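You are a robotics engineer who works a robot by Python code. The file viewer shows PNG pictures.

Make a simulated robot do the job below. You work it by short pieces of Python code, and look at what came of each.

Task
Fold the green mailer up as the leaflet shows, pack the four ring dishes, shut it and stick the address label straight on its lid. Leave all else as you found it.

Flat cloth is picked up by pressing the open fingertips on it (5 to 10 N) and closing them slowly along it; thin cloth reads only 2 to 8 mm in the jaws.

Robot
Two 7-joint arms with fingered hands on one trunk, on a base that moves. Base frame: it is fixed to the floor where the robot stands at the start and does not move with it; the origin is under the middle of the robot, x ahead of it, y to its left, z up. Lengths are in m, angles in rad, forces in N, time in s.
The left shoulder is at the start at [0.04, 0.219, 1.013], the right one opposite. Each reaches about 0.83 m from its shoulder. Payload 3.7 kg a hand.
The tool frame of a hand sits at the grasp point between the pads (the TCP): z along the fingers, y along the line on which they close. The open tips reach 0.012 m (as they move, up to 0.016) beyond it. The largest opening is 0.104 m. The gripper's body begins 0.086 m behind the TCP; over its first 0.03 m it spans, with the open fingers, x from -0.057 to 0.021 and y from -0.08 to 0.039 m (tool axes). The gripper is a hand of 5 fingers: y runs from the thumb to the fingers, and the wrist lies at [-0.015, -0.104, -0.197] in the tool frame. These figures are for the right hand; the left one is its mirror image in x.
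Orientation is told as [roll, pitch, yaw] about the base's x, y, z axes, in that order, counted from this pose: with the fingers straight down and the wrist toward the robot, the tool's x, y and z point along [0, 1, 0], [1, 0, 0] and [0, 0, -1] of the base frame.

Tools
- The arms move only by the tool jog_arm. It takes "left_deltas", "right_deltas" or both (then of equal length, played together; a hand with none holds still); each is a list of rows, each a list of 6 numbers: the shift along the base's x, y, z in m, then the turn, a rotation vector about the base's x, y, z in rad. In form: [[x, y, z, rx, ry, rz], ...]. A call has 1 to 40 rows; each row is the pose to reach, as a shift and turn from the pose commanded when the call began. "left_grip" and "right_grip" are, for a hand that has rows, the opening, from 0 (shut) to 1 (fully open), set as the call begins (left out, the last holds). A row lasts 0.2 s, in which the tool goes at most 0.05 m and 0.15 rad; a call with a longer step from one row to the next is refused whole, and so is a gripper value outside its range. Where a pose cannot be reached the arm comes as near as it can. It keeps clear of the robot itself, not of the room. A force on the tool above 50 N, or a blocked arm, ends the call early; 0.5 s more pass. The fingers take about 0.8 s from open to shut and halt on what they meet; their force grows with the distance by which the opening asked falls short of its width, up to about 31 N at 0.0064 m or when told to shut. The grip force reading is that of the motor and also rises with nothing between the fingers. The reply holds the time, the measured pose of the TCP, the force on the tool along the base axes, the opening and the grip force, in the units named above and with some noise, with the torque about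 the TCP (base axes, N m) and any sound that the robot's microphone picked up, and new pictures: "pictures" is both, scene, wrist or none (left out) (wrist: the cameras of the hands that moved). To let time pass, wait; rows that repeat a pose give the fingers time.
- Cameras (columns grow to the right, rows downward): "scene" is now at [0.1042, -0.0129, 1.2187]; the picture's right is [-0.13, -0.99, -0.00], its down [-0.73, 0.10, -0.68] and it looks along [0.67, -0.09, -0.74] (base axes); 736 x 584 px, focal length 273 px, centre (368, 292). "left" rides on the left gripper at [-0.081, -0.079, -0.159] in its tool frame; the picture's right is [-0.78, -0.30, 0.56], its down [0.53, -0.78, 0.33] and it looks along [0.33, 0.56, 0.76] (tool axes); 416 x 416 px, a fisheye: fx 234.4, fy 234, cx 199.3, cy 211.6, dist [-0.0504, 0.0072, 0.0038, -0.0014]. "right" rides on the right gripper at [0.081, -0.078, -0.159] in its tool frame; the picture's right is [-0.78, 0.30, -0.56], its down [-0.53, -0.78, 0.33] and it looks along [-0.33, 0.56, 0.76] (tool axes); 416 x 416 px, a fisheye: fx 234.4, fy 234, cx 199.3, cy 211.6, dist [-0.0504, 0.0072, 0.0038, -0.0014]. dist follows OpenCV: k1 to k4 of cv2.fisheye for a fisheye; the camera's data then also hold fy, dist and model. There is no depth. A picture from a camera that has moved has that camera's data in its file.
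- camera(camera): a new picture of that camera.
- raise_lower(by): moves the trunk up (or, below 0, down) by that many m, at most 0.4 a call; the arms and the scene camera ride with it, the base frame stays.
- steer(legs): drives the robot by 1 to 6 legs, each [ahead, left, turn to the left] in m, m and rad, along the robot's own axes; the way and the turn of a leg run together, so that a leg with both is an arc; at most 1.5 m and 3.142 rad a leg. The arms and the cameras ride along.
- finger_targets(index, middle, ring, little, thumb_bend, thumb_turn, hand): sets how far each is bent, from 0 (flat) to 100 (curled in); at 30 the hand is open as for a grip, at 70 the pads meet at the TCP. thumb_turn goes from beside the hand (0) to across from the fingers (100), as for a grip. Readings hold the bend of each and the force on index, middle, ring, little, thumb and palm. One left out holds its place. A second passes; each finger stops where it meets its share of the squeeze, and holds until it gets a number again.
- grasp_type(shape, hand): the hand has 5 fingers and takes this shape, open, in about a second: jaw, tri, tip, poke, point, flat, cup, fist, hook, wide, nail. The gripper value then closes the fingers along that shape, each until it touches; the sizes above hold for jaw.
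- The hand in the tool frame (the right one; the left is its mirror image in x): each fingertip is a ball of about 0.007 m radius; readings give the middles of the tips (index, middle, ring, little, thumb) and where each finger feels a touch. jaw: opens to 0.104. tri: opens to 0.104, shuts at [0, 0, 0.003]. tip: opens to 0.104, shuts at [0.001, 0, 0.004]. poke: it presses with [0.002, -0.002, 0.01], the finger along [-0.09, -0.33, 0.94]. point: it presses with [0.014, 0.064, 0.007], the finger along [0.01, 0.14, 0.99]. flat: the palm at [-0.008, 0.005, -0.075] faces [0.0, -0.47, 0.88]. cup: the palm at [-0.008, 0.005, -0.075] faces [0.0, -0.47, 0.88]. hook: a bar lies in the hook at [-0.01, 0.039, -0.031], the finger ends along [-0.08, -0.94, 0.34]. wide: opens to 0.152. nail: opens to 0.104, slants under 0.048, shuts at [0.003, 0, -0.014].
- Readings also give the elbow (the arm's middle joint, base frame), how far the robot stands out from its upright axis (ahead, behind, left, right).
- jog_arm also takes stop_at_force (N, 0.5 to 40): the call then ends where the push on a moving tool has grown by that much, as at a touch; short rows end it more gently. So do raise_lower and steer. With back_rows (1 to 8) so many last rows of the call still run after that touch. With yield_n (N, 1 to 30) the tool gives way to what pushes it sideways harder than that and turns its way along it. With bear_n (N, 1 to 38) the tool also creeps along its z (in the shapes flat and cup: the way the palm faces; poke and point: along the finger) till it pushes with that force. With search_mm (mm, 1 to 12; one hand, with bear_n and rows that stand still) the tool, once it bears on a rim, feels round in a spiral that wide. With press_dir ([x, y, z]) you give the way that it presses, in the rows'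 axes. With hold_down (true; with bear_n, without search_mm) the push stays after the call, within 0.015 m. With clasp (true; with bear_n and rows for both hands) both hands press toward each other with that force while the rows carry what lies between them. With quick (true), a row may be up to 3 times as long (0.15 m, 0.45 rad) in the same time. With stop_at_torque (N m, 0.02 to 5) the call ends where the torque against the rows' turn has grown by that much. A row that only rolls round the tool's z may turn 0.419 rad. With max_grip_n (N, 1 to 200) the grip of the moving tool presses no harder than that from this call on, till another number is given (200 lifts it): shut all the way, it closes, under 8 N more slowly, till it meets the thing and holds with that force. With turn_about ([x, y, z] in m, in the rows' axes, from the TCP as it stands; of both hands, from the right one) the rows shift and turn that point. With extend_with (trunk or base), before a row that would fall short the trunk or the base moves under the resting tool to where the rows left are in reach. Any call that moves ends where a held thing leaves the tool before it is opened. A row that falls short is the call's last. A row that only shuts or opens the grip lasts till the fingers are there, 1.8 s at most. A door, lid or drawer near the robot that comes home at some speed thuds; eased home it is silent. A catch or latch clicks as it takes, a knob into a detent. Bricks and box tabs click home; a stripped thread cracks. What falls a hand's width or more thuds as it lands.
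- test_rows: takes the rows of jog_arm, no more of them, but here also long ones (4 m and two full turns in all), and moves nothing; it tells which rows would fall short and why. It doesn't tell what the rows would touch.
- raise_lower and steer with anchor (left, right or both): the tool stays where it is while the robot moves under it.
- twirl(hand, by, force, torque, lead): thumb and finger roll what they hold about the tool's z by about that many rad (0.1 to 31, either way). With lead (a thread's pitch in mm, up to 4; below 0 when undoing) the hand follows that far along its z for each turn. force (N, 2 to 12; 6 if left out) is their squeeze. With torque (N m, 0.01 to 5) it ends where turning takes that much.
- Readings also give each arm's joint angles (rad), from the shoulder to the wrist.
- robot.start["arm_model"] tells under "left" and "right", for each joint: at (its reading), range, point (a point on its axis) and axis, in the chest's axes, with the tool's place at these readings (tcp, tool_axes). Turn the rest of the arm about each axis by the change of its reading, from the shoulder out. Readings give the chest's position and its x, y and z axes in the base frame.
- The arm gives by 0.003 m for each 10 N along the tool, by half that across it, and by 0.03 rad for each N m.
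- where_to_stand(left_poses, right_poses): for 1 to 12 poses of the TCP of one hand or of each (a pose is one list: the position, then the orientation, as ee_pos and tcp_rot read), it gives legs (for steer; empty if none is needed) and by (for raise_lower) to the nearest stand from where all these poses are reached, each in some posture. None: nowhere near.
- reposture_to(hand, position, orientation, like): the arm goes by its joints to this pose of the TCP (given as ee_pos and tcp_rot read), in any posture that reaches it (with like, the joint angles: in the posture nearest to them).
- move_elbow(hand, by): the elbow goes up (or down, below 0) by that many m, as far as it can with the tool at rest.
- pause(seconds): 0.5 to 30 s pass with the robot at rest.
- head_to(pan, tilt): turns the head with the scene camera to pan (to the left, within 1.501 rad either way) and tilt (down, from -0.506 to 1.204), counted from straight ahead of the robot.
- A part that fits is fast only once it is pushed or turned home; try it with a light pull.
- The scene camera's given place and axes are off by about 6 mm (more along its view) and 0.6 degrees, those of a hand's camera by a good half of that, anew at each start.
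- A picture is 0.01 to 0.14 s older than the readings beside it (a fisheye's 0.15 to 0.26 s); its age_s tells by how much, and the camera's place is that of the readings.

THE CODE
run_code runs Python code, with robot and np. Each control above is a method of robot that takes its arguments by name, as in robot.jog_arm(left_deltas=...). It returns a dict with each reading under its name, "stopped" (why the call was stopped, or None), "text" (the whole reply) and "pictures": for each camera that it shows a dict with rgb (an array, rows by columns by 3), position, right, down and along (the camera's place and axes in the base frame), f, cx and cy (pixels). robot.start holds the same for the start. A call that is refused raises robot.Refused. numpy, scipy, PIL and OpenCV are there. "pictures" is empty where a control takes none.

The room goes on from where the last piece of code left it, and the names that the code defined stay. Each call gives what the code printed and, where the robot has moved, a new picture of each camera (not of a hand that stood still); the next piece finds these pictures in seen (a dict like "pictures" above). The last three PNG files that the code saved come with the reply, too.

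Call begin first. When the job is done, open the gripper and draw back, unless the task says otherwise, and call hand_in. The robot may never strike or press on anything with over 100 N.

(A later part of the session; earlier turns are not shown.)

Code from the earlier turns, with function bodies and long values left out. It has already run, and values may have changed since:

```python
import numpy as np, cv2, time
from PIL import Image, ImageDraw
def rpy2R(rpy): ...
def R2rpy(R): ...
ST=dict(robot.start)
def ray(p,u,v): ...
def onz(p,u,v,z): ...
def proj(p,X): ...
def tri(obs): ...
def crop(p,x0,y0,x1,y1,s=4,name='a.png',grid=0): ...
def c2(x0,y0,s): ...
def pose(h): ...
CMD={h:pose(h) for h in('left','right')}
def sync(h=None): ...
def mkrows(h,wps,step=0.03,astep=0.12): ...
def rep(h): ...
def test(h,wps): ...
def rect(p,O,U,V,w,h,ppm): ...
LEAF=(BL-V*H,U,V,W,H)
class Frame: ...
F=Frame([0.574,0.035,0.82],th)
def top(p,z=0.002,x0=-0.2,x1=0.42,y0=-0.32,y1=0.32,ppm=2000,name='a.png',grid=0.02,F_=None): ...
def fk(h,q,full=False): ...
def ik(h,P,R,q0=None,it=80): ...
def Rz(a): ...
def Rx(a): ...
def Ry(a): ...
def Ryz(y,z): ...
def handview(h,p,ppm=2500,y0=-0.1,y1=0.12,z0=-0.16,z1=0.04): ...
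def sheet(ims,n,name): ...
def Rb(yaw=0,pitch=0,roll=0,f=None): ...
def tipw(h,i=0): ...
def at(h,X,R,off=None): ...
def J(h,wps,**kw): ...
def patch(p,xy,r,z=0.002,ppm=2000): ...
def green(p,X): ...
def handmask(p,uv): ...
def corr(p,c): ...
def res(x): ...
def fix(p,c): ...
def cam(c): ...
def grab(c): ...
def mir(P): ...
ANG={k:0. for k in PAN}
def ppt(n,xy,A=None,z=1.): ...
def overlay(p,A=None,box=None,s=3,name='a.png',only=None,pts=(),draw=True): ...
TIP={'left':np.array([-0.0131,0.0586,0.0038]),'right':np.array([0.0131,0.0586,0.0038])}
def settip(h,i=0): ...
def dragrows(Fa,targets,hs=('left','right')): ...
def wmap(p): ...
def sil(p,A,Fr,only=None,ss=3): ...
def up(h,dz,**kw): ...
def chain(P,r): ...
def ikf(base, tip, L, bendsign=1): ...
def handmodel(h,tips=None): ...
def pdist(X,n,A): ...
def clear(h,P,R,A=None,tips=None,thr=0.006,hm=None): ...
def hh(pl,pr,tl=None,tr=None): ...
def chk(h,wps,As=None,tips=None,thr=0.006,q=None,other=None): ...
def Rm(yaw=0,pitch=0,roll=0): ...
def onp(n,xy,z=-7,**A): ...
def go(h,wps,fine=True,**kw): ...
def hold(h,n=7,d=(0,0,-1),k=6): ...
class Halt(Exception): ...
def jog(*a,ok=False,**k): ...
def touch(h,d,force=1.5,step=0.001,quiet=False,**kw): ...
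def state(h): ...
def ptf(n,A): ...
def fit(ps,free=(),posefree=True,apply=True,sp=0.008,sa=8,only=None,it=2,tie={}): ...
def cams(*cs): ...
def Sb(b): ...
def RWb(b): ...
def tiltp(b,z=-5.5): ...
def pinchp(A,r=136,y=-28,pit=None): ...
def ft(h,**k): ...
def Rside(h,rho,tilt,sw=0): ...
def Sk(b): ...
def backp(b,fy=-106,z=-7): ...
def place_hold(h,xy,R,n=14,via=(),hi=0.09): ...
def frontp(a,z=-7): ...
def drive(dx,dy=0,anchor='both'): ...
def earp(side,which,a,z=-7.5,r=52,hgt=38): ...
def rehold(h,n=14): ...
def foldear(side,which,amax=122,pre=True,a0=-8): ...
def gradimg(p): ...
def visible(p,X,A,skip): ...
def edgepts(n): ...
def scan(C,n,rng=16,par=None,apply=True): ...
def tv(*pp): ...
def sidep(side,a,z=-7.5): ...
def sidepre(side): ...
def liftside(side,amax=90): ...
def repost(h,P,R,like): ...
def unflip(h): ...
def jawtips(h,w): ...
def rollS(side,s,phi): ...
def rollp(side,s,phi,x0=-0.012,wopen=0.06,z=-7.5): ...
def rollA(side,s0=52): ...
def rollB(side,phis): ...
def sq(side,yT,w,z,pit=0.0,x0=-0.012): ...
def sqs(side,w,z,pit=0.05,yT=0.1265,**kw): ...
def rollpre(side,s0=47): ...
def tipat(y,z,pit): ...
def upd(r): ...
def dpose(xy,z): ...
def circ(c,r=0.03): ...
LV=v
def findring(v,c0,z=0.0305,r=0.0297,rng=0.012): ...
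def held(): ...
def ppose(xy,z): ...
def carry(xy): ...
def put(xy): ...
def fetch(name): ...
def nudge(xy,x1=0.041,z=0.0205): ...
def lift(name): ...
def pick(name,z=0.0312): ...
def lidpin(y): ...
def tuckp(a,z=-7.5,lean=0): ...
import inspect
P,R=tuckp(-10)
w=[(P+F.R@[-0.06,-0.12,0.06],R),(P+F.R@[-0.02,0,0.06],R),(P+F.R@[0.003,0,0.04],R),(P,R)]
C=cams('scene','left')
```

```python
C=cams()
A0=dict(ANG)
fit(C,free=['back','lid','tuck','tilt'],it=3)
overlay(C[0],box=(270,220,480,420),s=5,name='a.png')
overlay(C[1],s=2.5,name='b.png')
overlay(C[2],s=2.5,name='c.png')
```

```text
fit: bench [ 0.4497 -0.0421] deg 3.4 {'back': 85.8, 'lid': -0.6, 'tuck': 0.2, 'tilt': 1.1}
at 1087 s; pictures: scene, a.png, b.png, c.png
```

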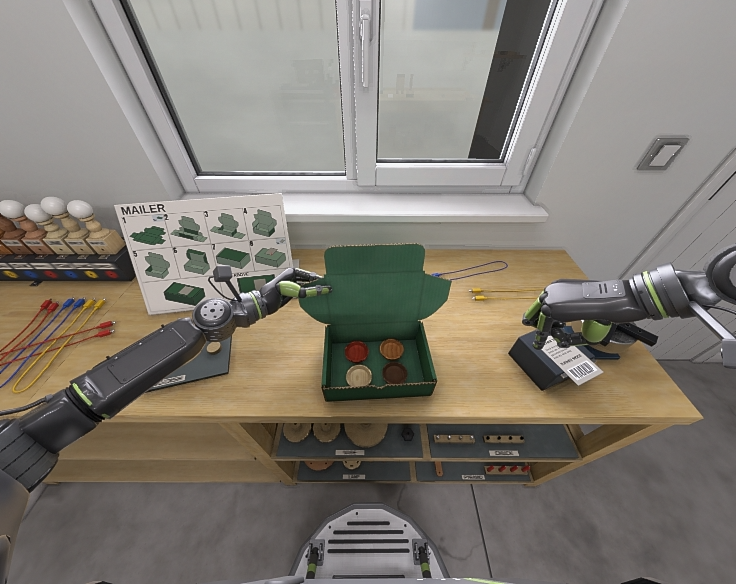

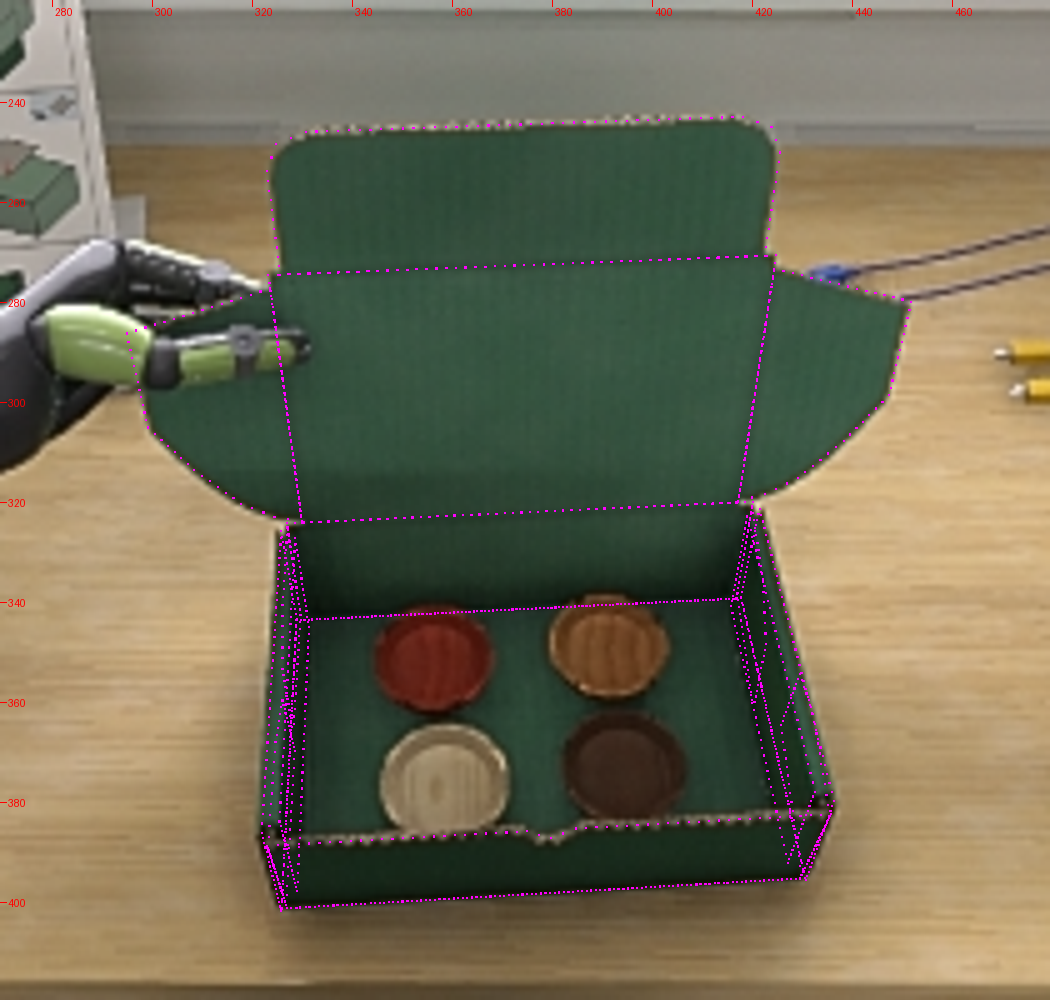

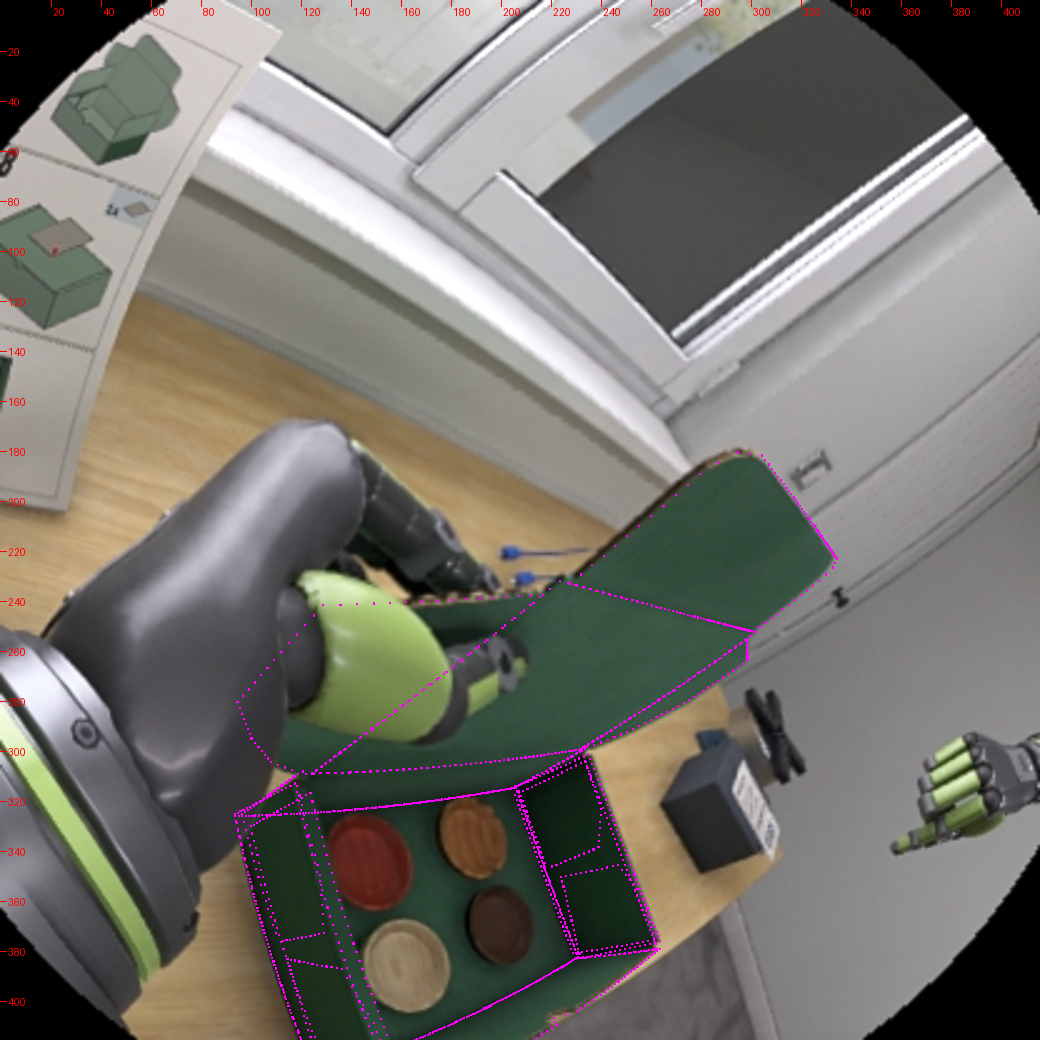

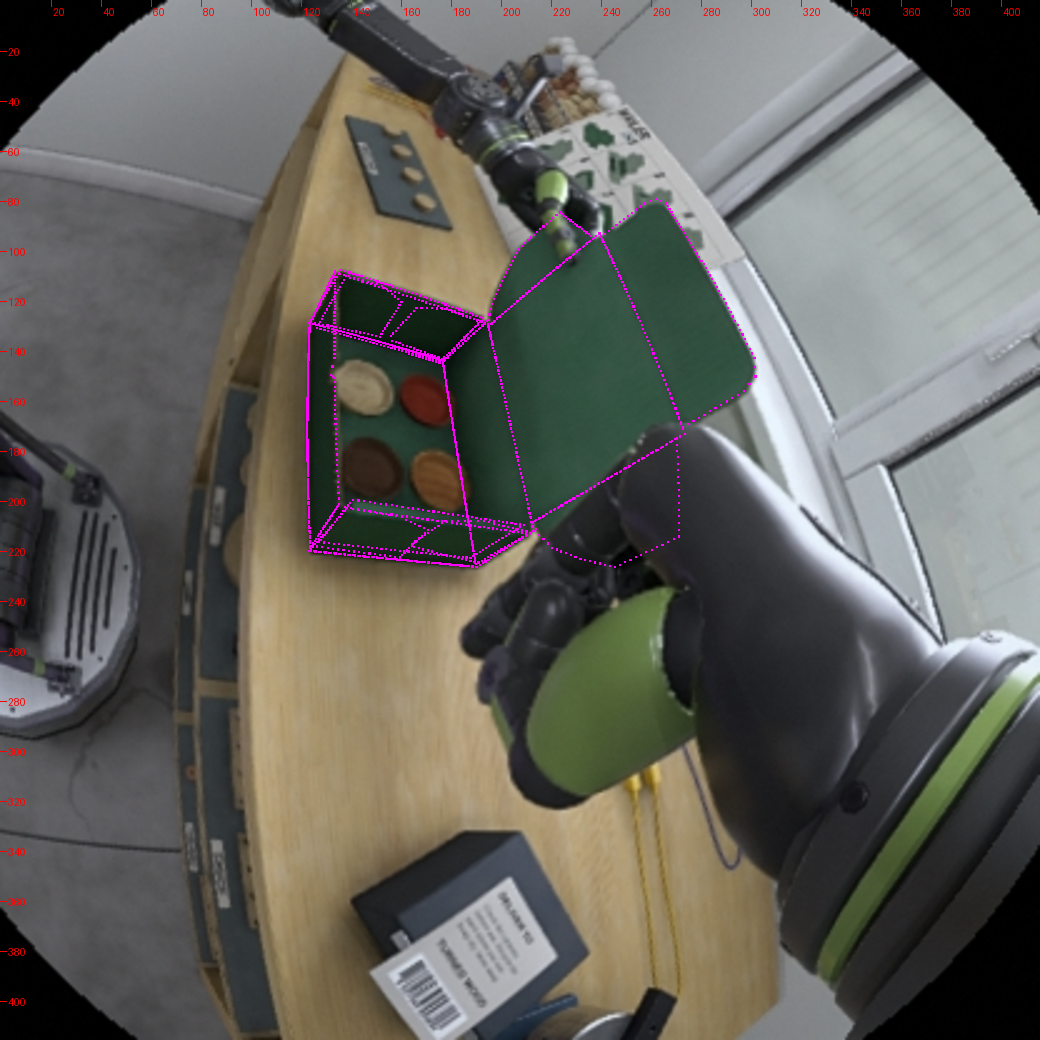

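```python
def tuckp(a,z=-7.5,lean=0,y=85,r=50):
    return at('right',onp('tuck',(301+r,y),z=z,tuck=a,lid=ANG['lid']+lean),Rm(0.35,np.interp(a,[0,100],[0.0,-0.25])))
P,R=tuckp(-12)
w=[(P+F.R@[-0.06,-0.12,0.06],R),(P+F.R@[-0.02,0,0.06],R),(P+F.R@[0.003,0,0.04],R),(P,R)]
chk('right',w,other=pose('left'))
aa=(0,20,50,80,105,120)
chk('right',[tuckp(a) for a in aa],[dict(tuck=a) for a in aa],other=pose('left'),thr=0.004)
go('right',w[:3],step=0.03)
go('right',w[3:],step=0.008,stop_at_force=2)
state('right')
J('right',[tuckp(a) for a in np.linspace(-12,35,12)],hold=4,quiet=True,stop_at_force=7);state('right');state('left')
C=cams();ANG['tuck']=30
F0=(F.O.copy(),F.th);A0=dict(ANG)
fit(C,free=['back','lid','tuck','tilt'],it=3,apply=True)
overlay(C[0],box=(270,220,480,420),s=5,name='a.png')
```

```text
0 ok [ 1.7  0.5 -1.3  1.8  1.2 -1.4  0.8] {} (0.18, 'index', 'index')
1 ok [ 1.7  0.2 -1.3  1.4  1.2 -1.4  0.8] {} (0.12, 'index', 'index')
2 ok [ 1.7  0.1 -1.4  1.3  1.1 -1.3  0.8] {} (0.101, 'index', 'index')
3 ok [ 1.6  0.2 -1.4  1.4  1.1 -1.3  0.8] {} (0.063, 'index', 'index')
0 ok [ 1.6  0.2 -1.4  1.4  1.1 -1.3  0.9] {'index/tuck': 0} (0.066, 'index', 'index')
1 ok [ 1.6  0.2 -1.4  1.6  1.  -1.3  0.9] {'index/tuck': 0} (0.068, 'index', 'index')
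2 ok [ 1.5  0.3 -1.4  1.7  0.9 -1.3  1.1] {'index/tuck': 0} (0.065, 'thumb', 'index')
3 ok [ 1.5  0.3 -1.5  1.9  0.8 -1.3  1.2] {'index/tuck': 1} (0.052, 'thumb', 'index')
4 ok [ 1.5  0.3 -1.5  1.9  0.6 -1.3  1.3] {'index/tuck': 0} (0.04, 'thumb', 'index')
5 ok [ 1.4  0.3 -1.5  1.9  0.6 -1.3  1.3] {'index/tuck': 1} (0.033, 'thumb', 'index')
right tip [122.7  84.8 269.3] F [-0.13  0.98 -0.7 ] [0.0, 0.1, 0.0, 0.0, 0.0, 0.0] []
right tip [ 83.3  86.1 271.9] F [5.55 0.7  1.97] [5.1, 0.0, 0.1, 0.1, 0.0, 0.0] [[0.0039, -0.0062, 0.0037]]
left tip [ 96.7 101.  192.9] F [-6.96  0.72  2.99] [9.1, 2.4, 2.4, 2.6, 21.8, 0.0] [[-0.0015, -0.0018, 0.0028], [0.0094, -0.0012, 0.0026], [0.0277, -0.002, 0.0009], [0.0426, -0.0036, -0.0127], [0.0016, -0.0054, 0.003]]
fit: bench [ 0.4529 -0.0405] deg 2.8 {'back': 86.9, 'lid': 3.9, 'tuck': 20.5, 'tilt': 1.7}
at 1101 s; pictures: scene, right, a.png
```

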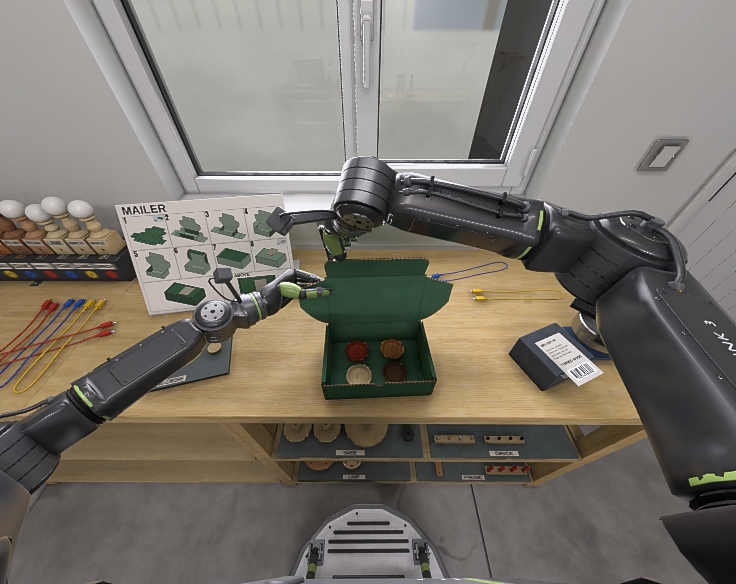

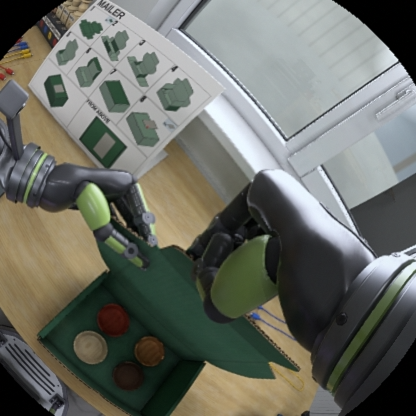

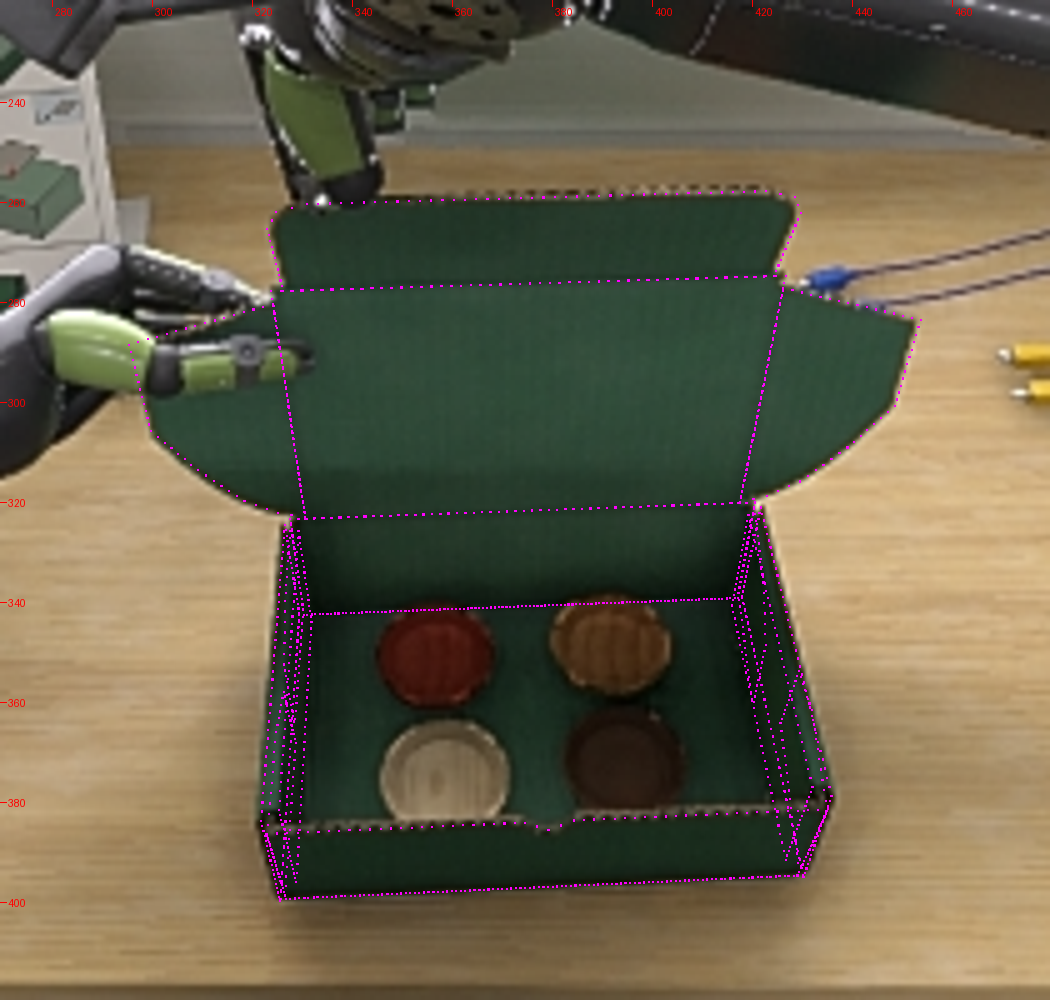

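```python
def tuckst():
    X=F.l(tipw('right'));R,t=ptf('lid',ANG);x=R.T@(X-t)*1000
    v=np.array([x[0]-301,x[2]-1]);r=np.sqrt(max(v@v-8.5**2,1));a=np.degrees(np.arctan2(v[1],v[0])+np.arctan2(8.5,r))
    print('tuck from finger',round(a,1),'r',round(r,1),'lid abs',round(ANG['back']+ANG['lid']-ANG['tilt'],1))
tuckst()
J('right',[tuckp(a+4,r=53) for a in np.linspace(28,60,9)],hold=4,quiet=True,stop_at_force=5);state('right');state('left')
C=cams();ANG['tuck']=55
fit(C,free=['back','lid','tuck','tilt'],it=3,apply=True);tuckst()
overlay(C[0],box=(270,220,480,420),s=5,name='a.png')
overlay(C[1],s=2.5,name='b.png')
```

```text
tuck from finger 19.8 r 47.1 lid abs 89.1
right tip [ 49.2  85.8 258.9] F [5.05 0.03 2.6 ] [4.5, 0.0, 0.0, 0.0, 0.1, 0.0] [[0.0026, 0.0008, 0.0076]]
left tip [ 93.4  98.8 197.7] F [-5.78  0.13  2.91] [4.8, 1.1, 4.6, 3.7, 19.9, 0.1] [[-0.0061, -0.003, 0.0039], [0.0105, -0.0016, 0.003], [0.0279, -0.0011, 0.0009], [0.0427, -0.0032, -0.0118], [0.0017, -0.0054, 0.003]]
fit: bench [ 0.4583 -0.0381] deg 1.7 {'back': 87.3, 'lid': 4.6, 'tuck': 55.8, 'tilt': 1.4}
tuck from finger 57.9 r 51.1 lid abs 90.5
at 1105 s; pictures: scene, right, a.png, b.png
```

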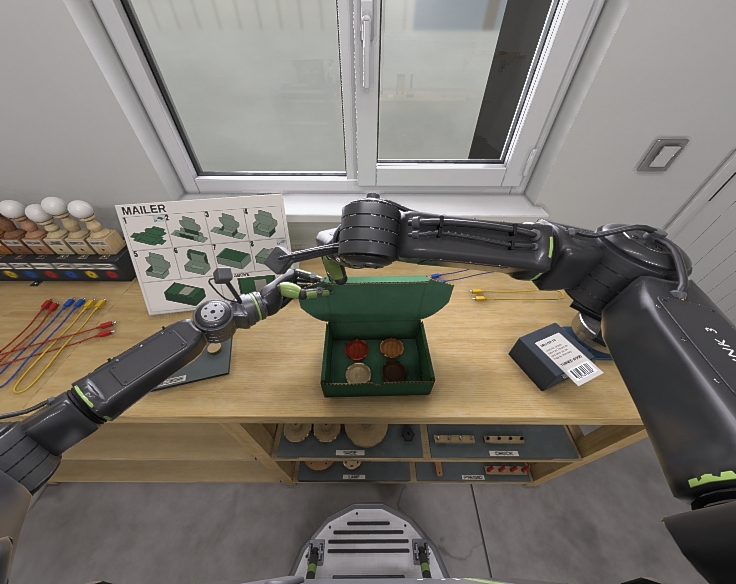

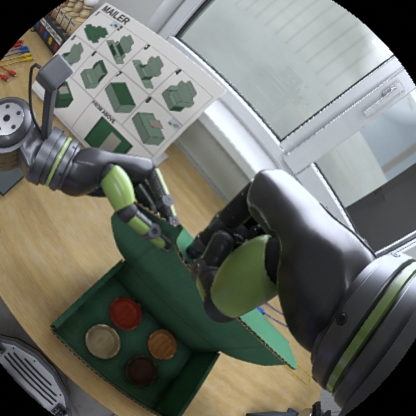

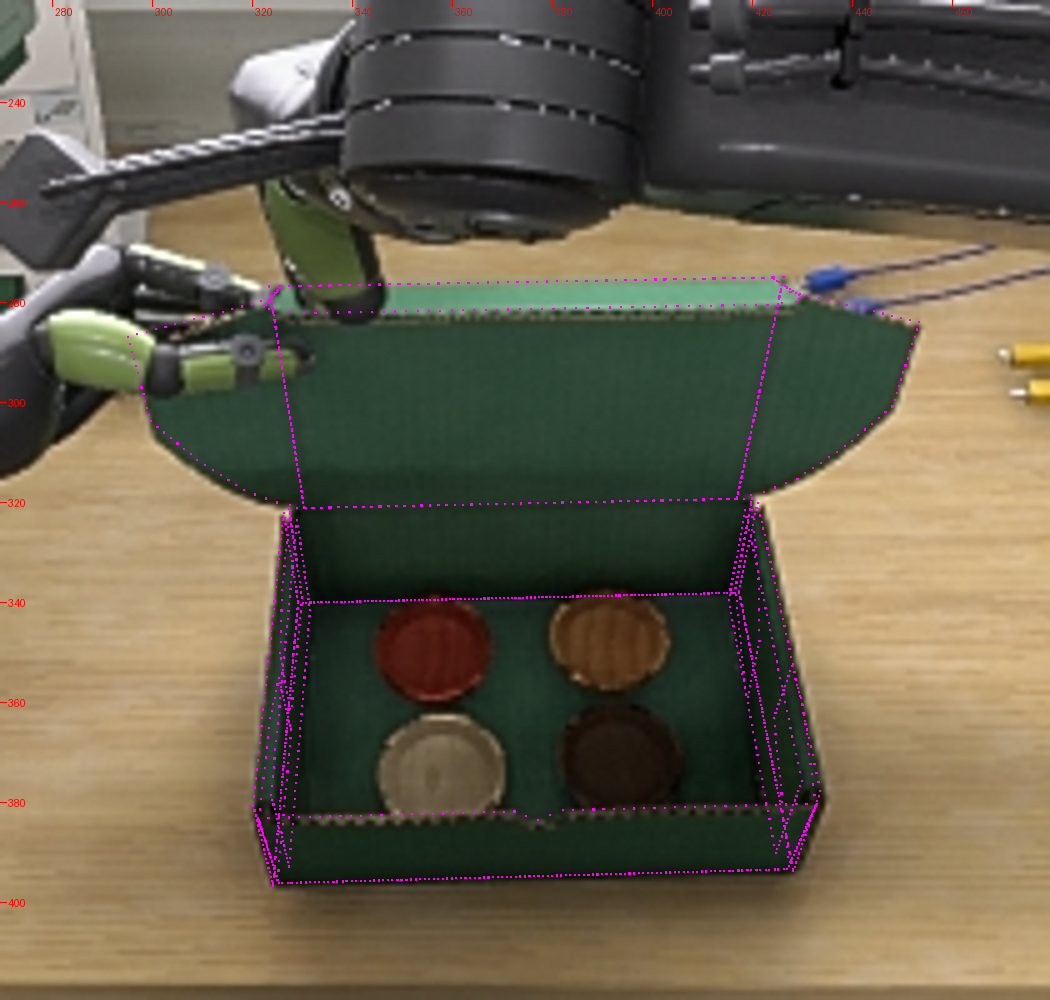

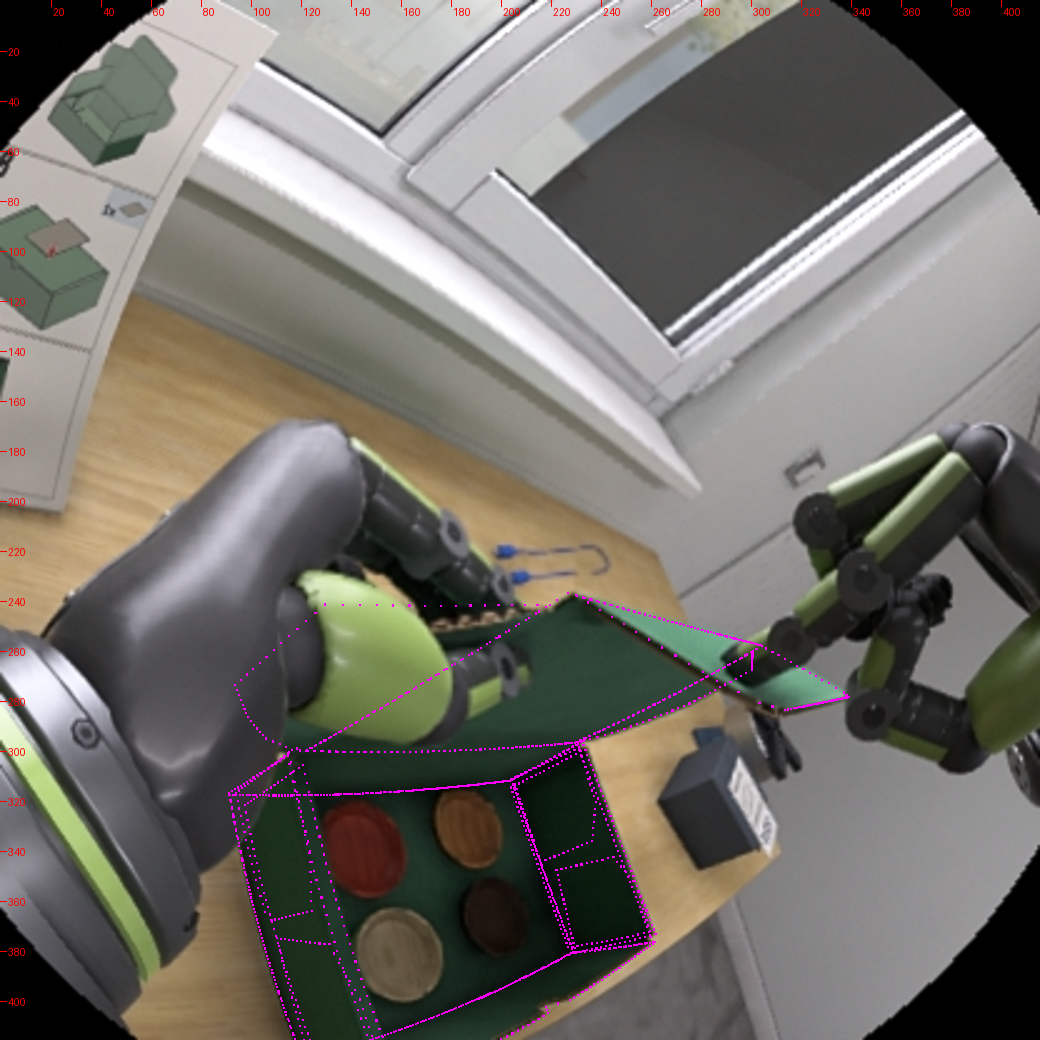

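```python
J('right',[tuckp(a+3,r=52) for a in np.linspace(60,98,10)],hold=4,quiet=True,stop_at_force=5);state('right');state('left')
C=cams();ANG['tuck']=95
fit(C,free=['back','lid','tuck','tilt'],it=3,apply=True);tuckst()
im1=overlay(C[1],s=2.5,name='a.png')
J('right',[tuckp(a,r=52) for a in np.linspace(ANG['tuck'],45,10)],hold=2,quiet=True);state('right')
C=cams();ANG['tuck']=68
fit(C,free=['back','lid','tuck','tilt'],it=3,apply=True);scan(C,'tuck',apply=False)
overlay(C[1],s=2.5,name='b.png')
```

```text
right tip [ 32.4  85.7 224.7] F [0.93 0.84 3.9 ] [2.9, 0.1, 0.0, 0.0, 0.0, 0.0] [[0.0037, 0.0066, 0.0105]]
left tip [ 91.1  98.6 197.3] F [-0.32 -1.26  1.21] [7.2, 2.4, 4.9, 3.4, 17.8, 0.0] [[-0.0064, -0.0012, 0.004], [0.0114, -0.0014, 0.0042], [0.0276, -0.0013, 0.0015], [0.0424, -0.0033, -0.0124], [-0.0001, -0.0039, 0.0037]]
fit: bench [ 0.4605 -0.0396] deg 3.0 {'back': 87.0, 'lid': 4.2, 'tuck': 97.9, 'tilt': 1.8}
tuck from finger 99.8 r 51.9 lid abs 89.3
right tip [ 56.2  83.5 265.6] F [ 0.31 -0.34 -0.27] [0.0, 0.0, 0.1, 0.0, 0.1, 0.1] []
fit: bench [ 0.456  -0.0419] deg 5.1 {'back': 85.3, 'lid': 2.3, 'tuck': 67.6, 'tilt': 2.4}
scan tuck 66.6 [('scene', 67.0, 7.0), ('left', 67.0, 7.0), ('right', 67.0, 6.4)]
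at 1111 s; pictures: scene, right, a.png, b.png
```

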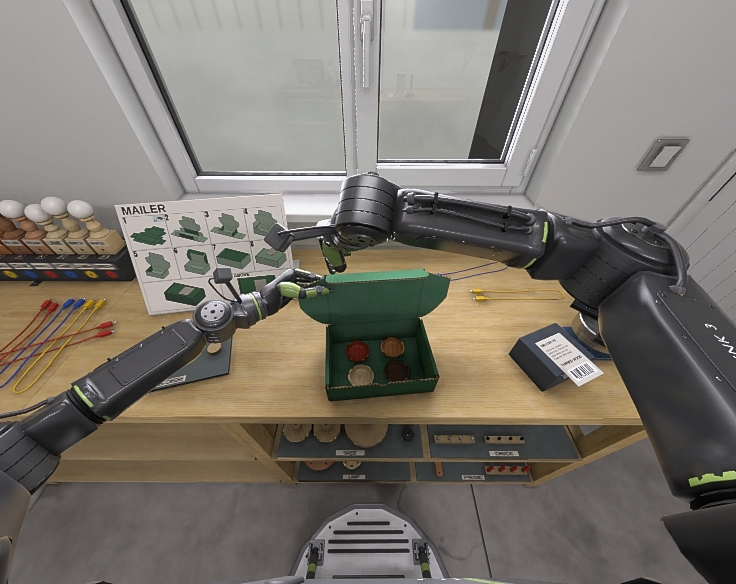

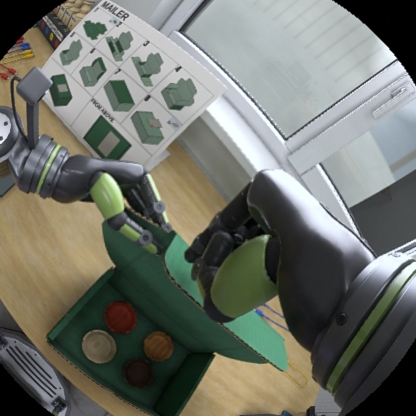

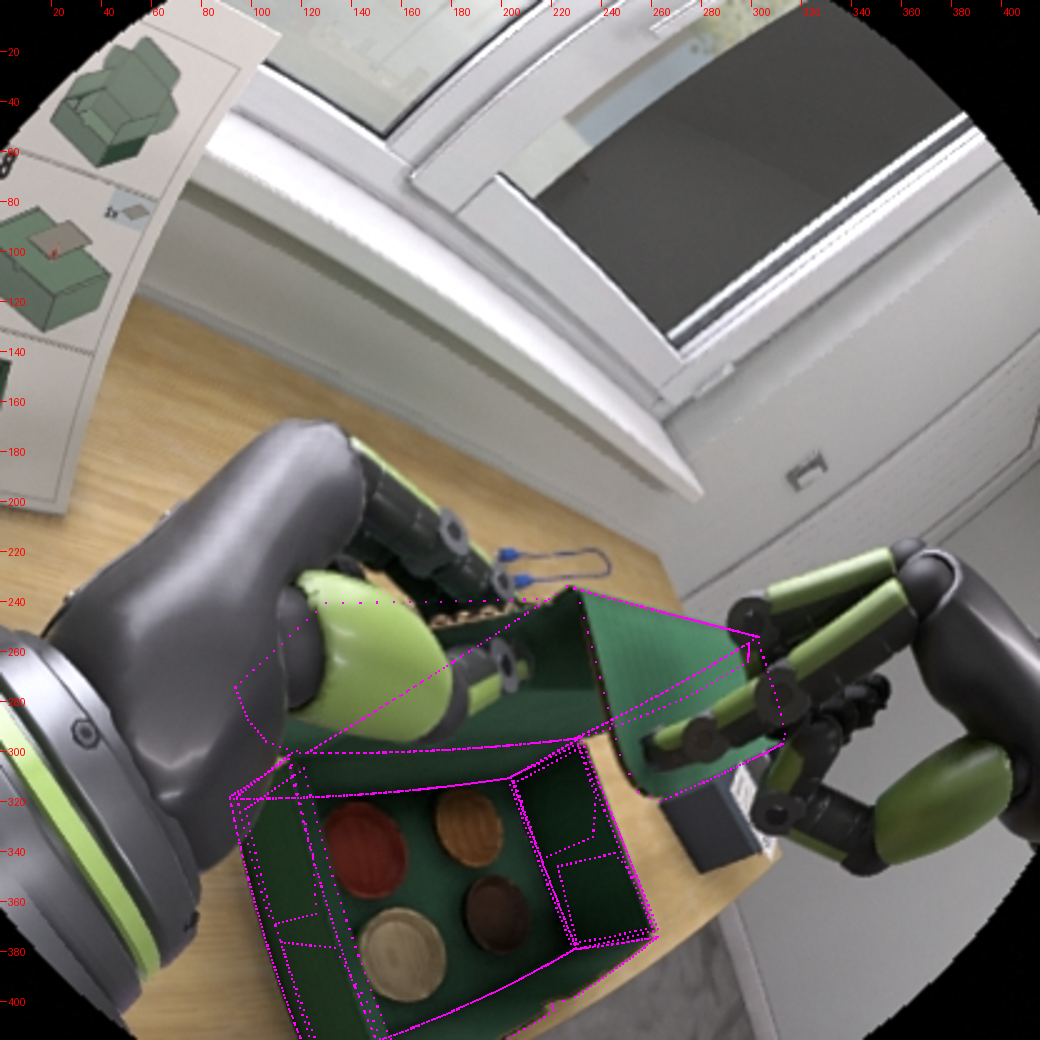

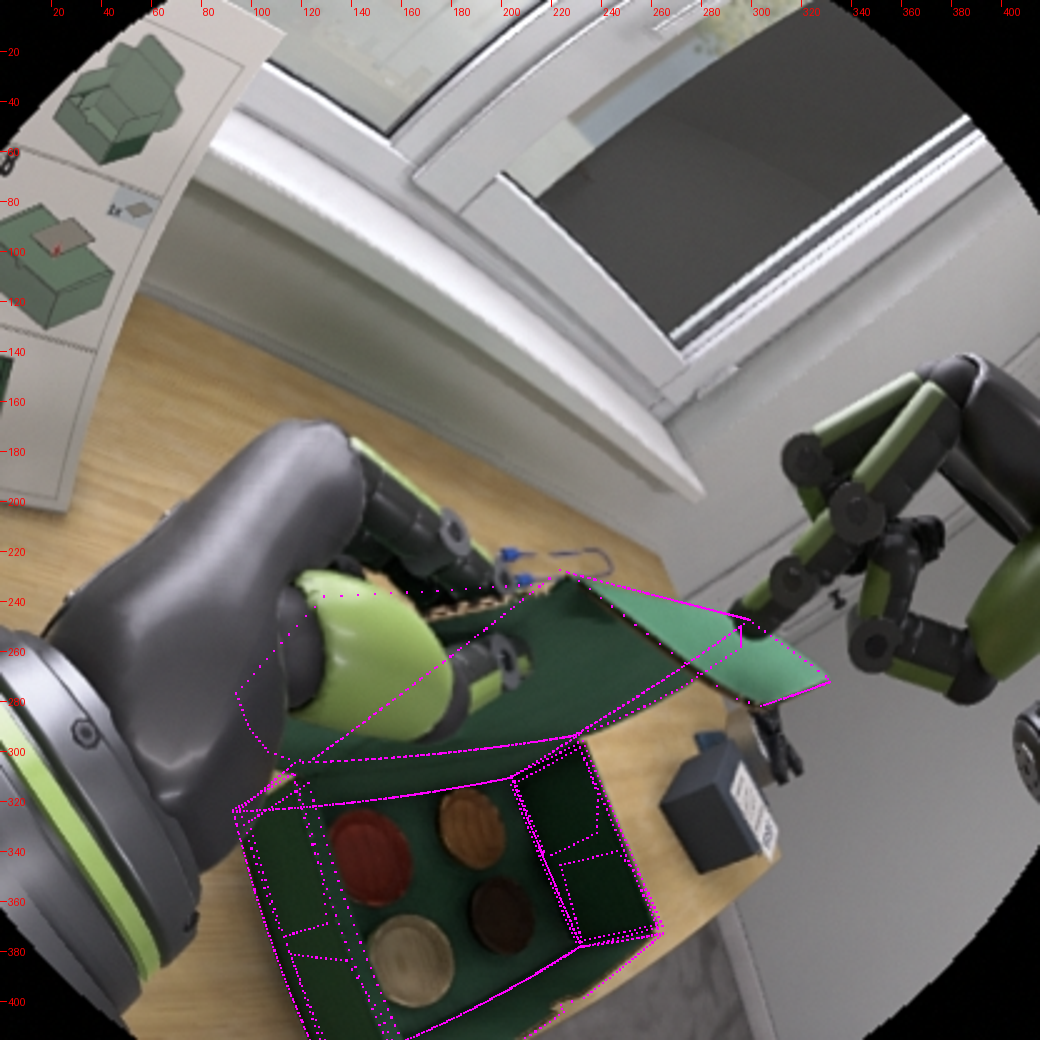

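```python
P,R=CMD['right']
go('right',[(P+[0,0,0.03],R),(P+F.R@[-0.06,-0.2,0.04],R),at('right',F.w([-0.03,-0.27,0.22]),Rm(1.2,-0.25))],step=0.03,fine=False)
J('left',[(None,None)],g=0.12,hold=3,quiet=True)
J('left',[(None,None)],g=0.35,hold=4,quiet=True)
P,R=CMD['left']
go('left',[(P+R@[0,0,-0.11],R)],step=0.012,stop_at_force=3,fine=False)
ANG['tilt']=0;ANG['back']=86;ANG['lid']=1.5
C=cams();fit(C,free=['back','lid','tuck','front','wingL','wingR'],it=3)
overlay(C[0],box=(270,220,480,420),s=5,name='a.png')
overlay(C[1],s=2.5,name='b.png')
```

```text
fit: bench [ 0.4556 -0.0459] deg 6.2 {'back': 85.2, 'lid': -0.1, 'tuck': 62.8, 'front': 87.5, 'wingL': 3.7, 'wingR': 3.0}
at 1124 s; pictures: scene, right, left, a.png, b.png
```

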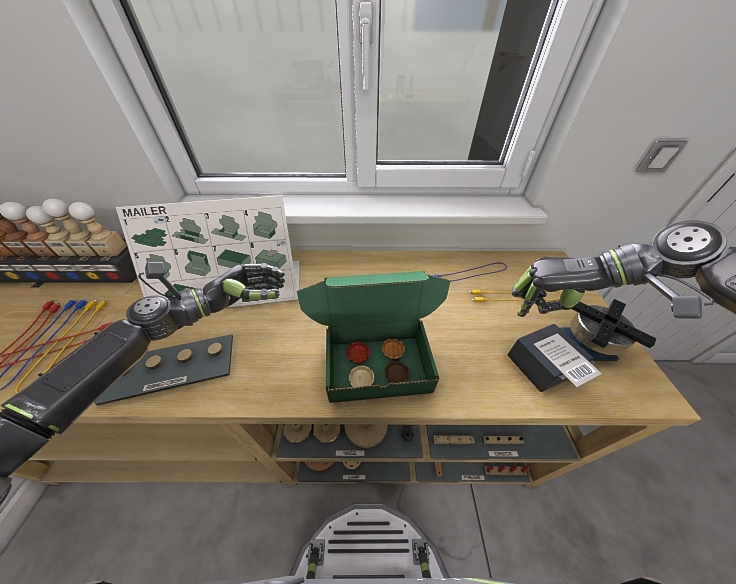

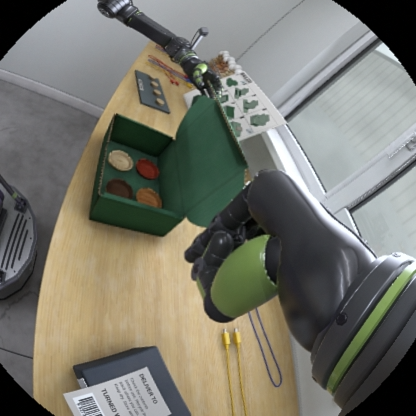

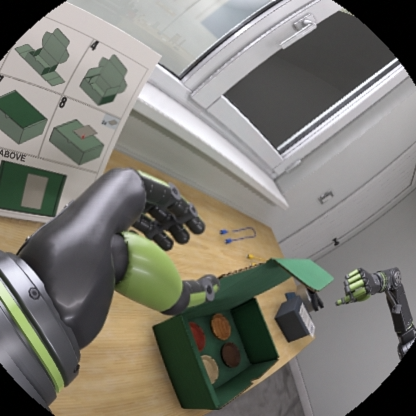

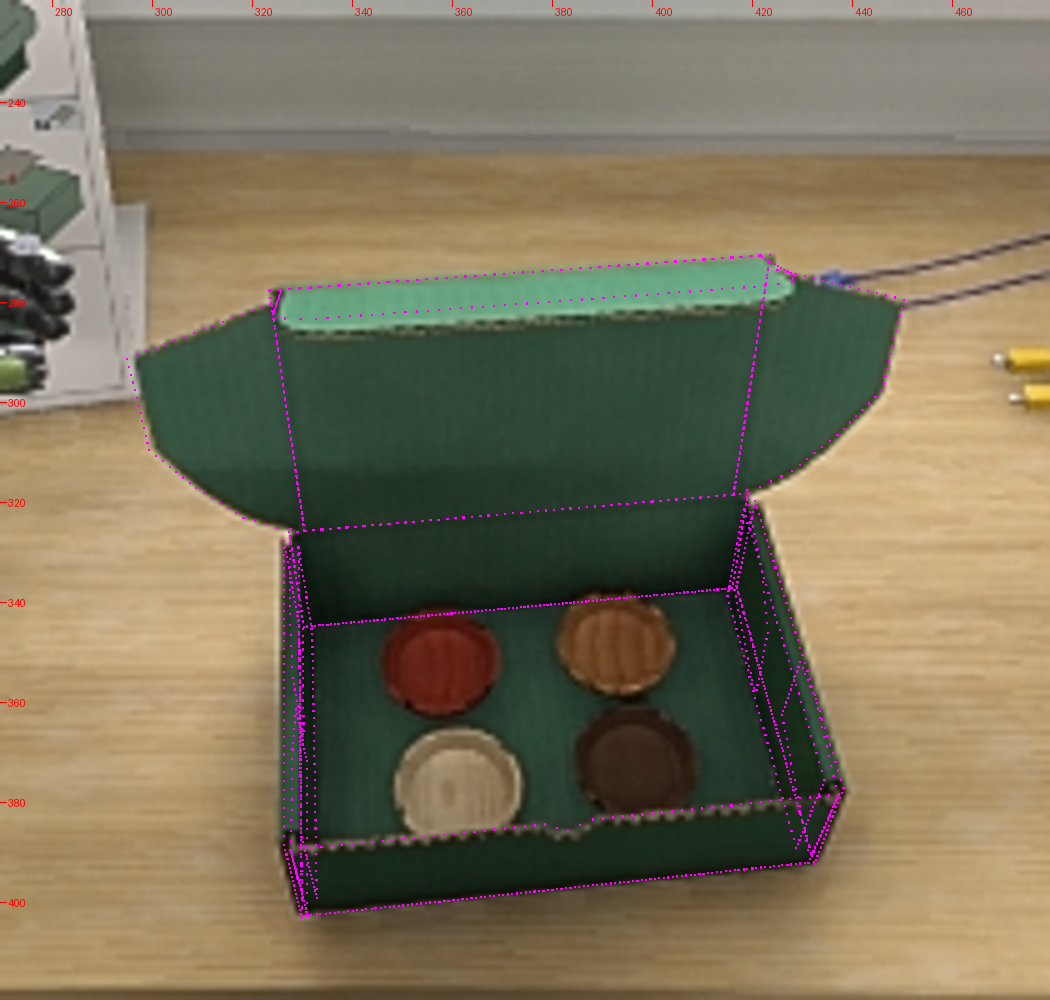

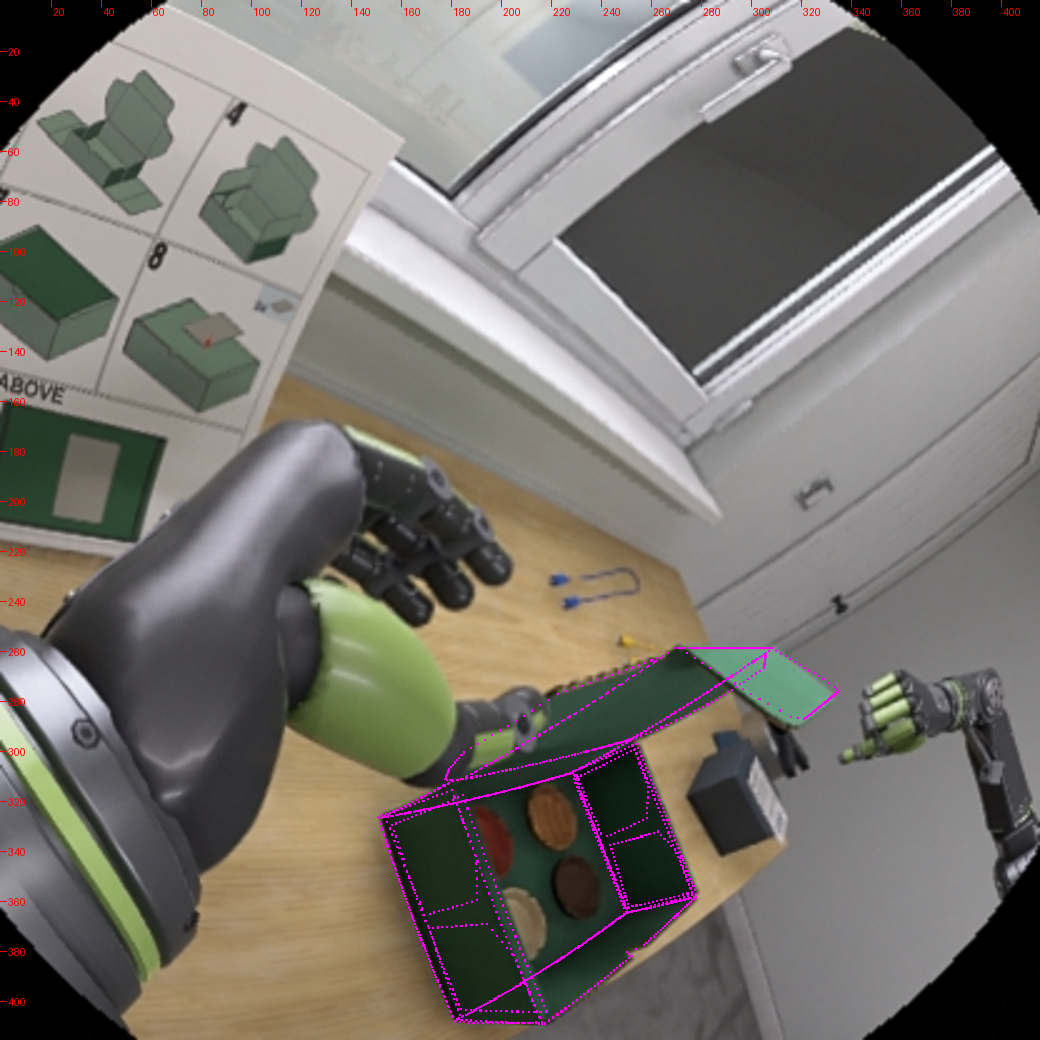

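```python
ANG['tuck']=68;scan(C,'tuck');ANG['wingL']=ANG['wingR']=1
T=top(C[0],0.012,-0.09,0.09,-0.13,0.13,4000,'a.png',F_=F)
P,R=CMD['left']
go('left',[(F.w([-0.02,0.26,0.21]),Rm(-1.2,-0.4))],fine=False)
upd(robot.grasp_type(shape='poke',hand='left'));upd(robot.grasp_type(shape='point',hand='right'));upd(robot.pause(seconds=1));settip('left');settip('right');sync()
print(TIP)
hm=handmodel('left');res=[]
for yaw in (0,-0.3,-0.6,-0.9,-1.2):
  for pitch in (0,-0.15,-0.3,-0.45):
    for roll in (-0.3,0,0.3):
        P,R=at('left',F.w([0.003,0.002,0.0095]),Rm(yaw,pitch,roll))
        m=99;who=None
        for ln in (0,15,30):
            c=clear('left',P,R,dict(ANG,lid=ANG['lid']+ln,wingR=0 if ln>20 else 120),thr=0.06,hm=hm)
            for k,v in c.items():
                if ('base' in k or 'bench' in k) and k.startswith('index'):continue
                if v<m:m=v;who=(k,ln)
        q,e=ik('left',P,R,None)
        res.append((m,yaw,pitch,roll,who,round(e,3),np.round(q,1)))
for r_ in sorted(res,key=lambda r:-r[0])[:14]:print(r_)
```

```text
scan tuck 69.0 [('scene', 68.0, 7.7), ('left', 66.0, 3.7), ('right', 70.0, 4.2)]
{'left': array([-0.0014,  0.0009,  0.0034]), 'right': array([ 0.0139,  0.0635, -0.0011])}
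(23, -1.2, -0.3, 0.3, ('thumb/front', 0), np.float64(0.0), array([ 0.4,  0.4, -0.9,  1.8,  0.4, -0.7, -0.1]))
(19, -0.9, -0.3, 0, ('palm/lid', 30), np.float64(0.0), array([ 0.4,  0.4, -0.9,  1.8,  0.4, -0.8,  0.2]))
(16, -0.3, -0.15, -0.3, ('thumb/front', 0), np.float64(0.0), array([ 0.3,  0.3, -0.8,  1.8,  0.1, -1. ,  0.8]))
(16, -0.9, -0.15, 0.3, ('thumb/front', 0), np.float64(0.0), array([ 0.4,  0.3, -1. ,  1.8,  0. , -1.1,  0.2]))
(14, -0.3, 0, 0.3, ('thumb/front', 0), np.float64(0.0), array([ 0.6,  0. , -1.1,  1.6, -0.2, -1.6,  0.8]))
(13, -0.6, 0, 0.3, ('wrist/tuck', 30), np.float64(0.0), array([ 0.6,  0.1, -1.1,  1.7, -0. , -1.4,  0.5]))
(13, -1.2, -0.3, 0, ('palm/lid', 30), np.float64(0.0), array([ 0.6,  0.5, -1. ,  1.7,  1. , -0.7, -0.3]))
(12, -0.6, -0.3, 0, ('thumb/front', 0), np.float64(0.0), array([ 0.3,  0.3, -0.8,  1.8, -0. , -0.9,  0.5]))
(11, -0.3, -0.15, 0, ('thumb/front', 0), np.float64(0.0), array([ 0.4,  0.2, -0.9,  1.8, -0.2, -1.3,  0.8]))
(11, -0.9, -0.3, 0.3, ('thumb/front', 0), np.float64(0.0), array([ 0.3,  0.3, -0.9,  1.8, -0.1, -0.9,  0.2]))
(10, -0.6, -0.3, -0.3, ('palm/stripL', 0), np.float64(0.0), array([ 0.3,  0.4, -0.8,  1.8,  0.4, -0.7,  0.4]))
(9, -0.3, -0.3, -0.3, ('thumb/front', 0), np.float64(0.0), array([ 0.1,  0.2, -0.7,  1.8, -0. , -0.9,  0.7]))
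(8, 0, 0, -0.3, ('wrist/tuck', 30), np.float64(0.0), array([ 0.3,  0.2, -0.8,  1.8, -0. , -1.3,  1.1]))
(8, 0, -0.15, -0.3, ('thumb/front', 0), np.float64(0.0), array([ 0.2,  0.1, -0.7,  1.8, -0.2, -1.2,  1. ]))
at 1131 s; pictures: scene, right, left, a.png
```

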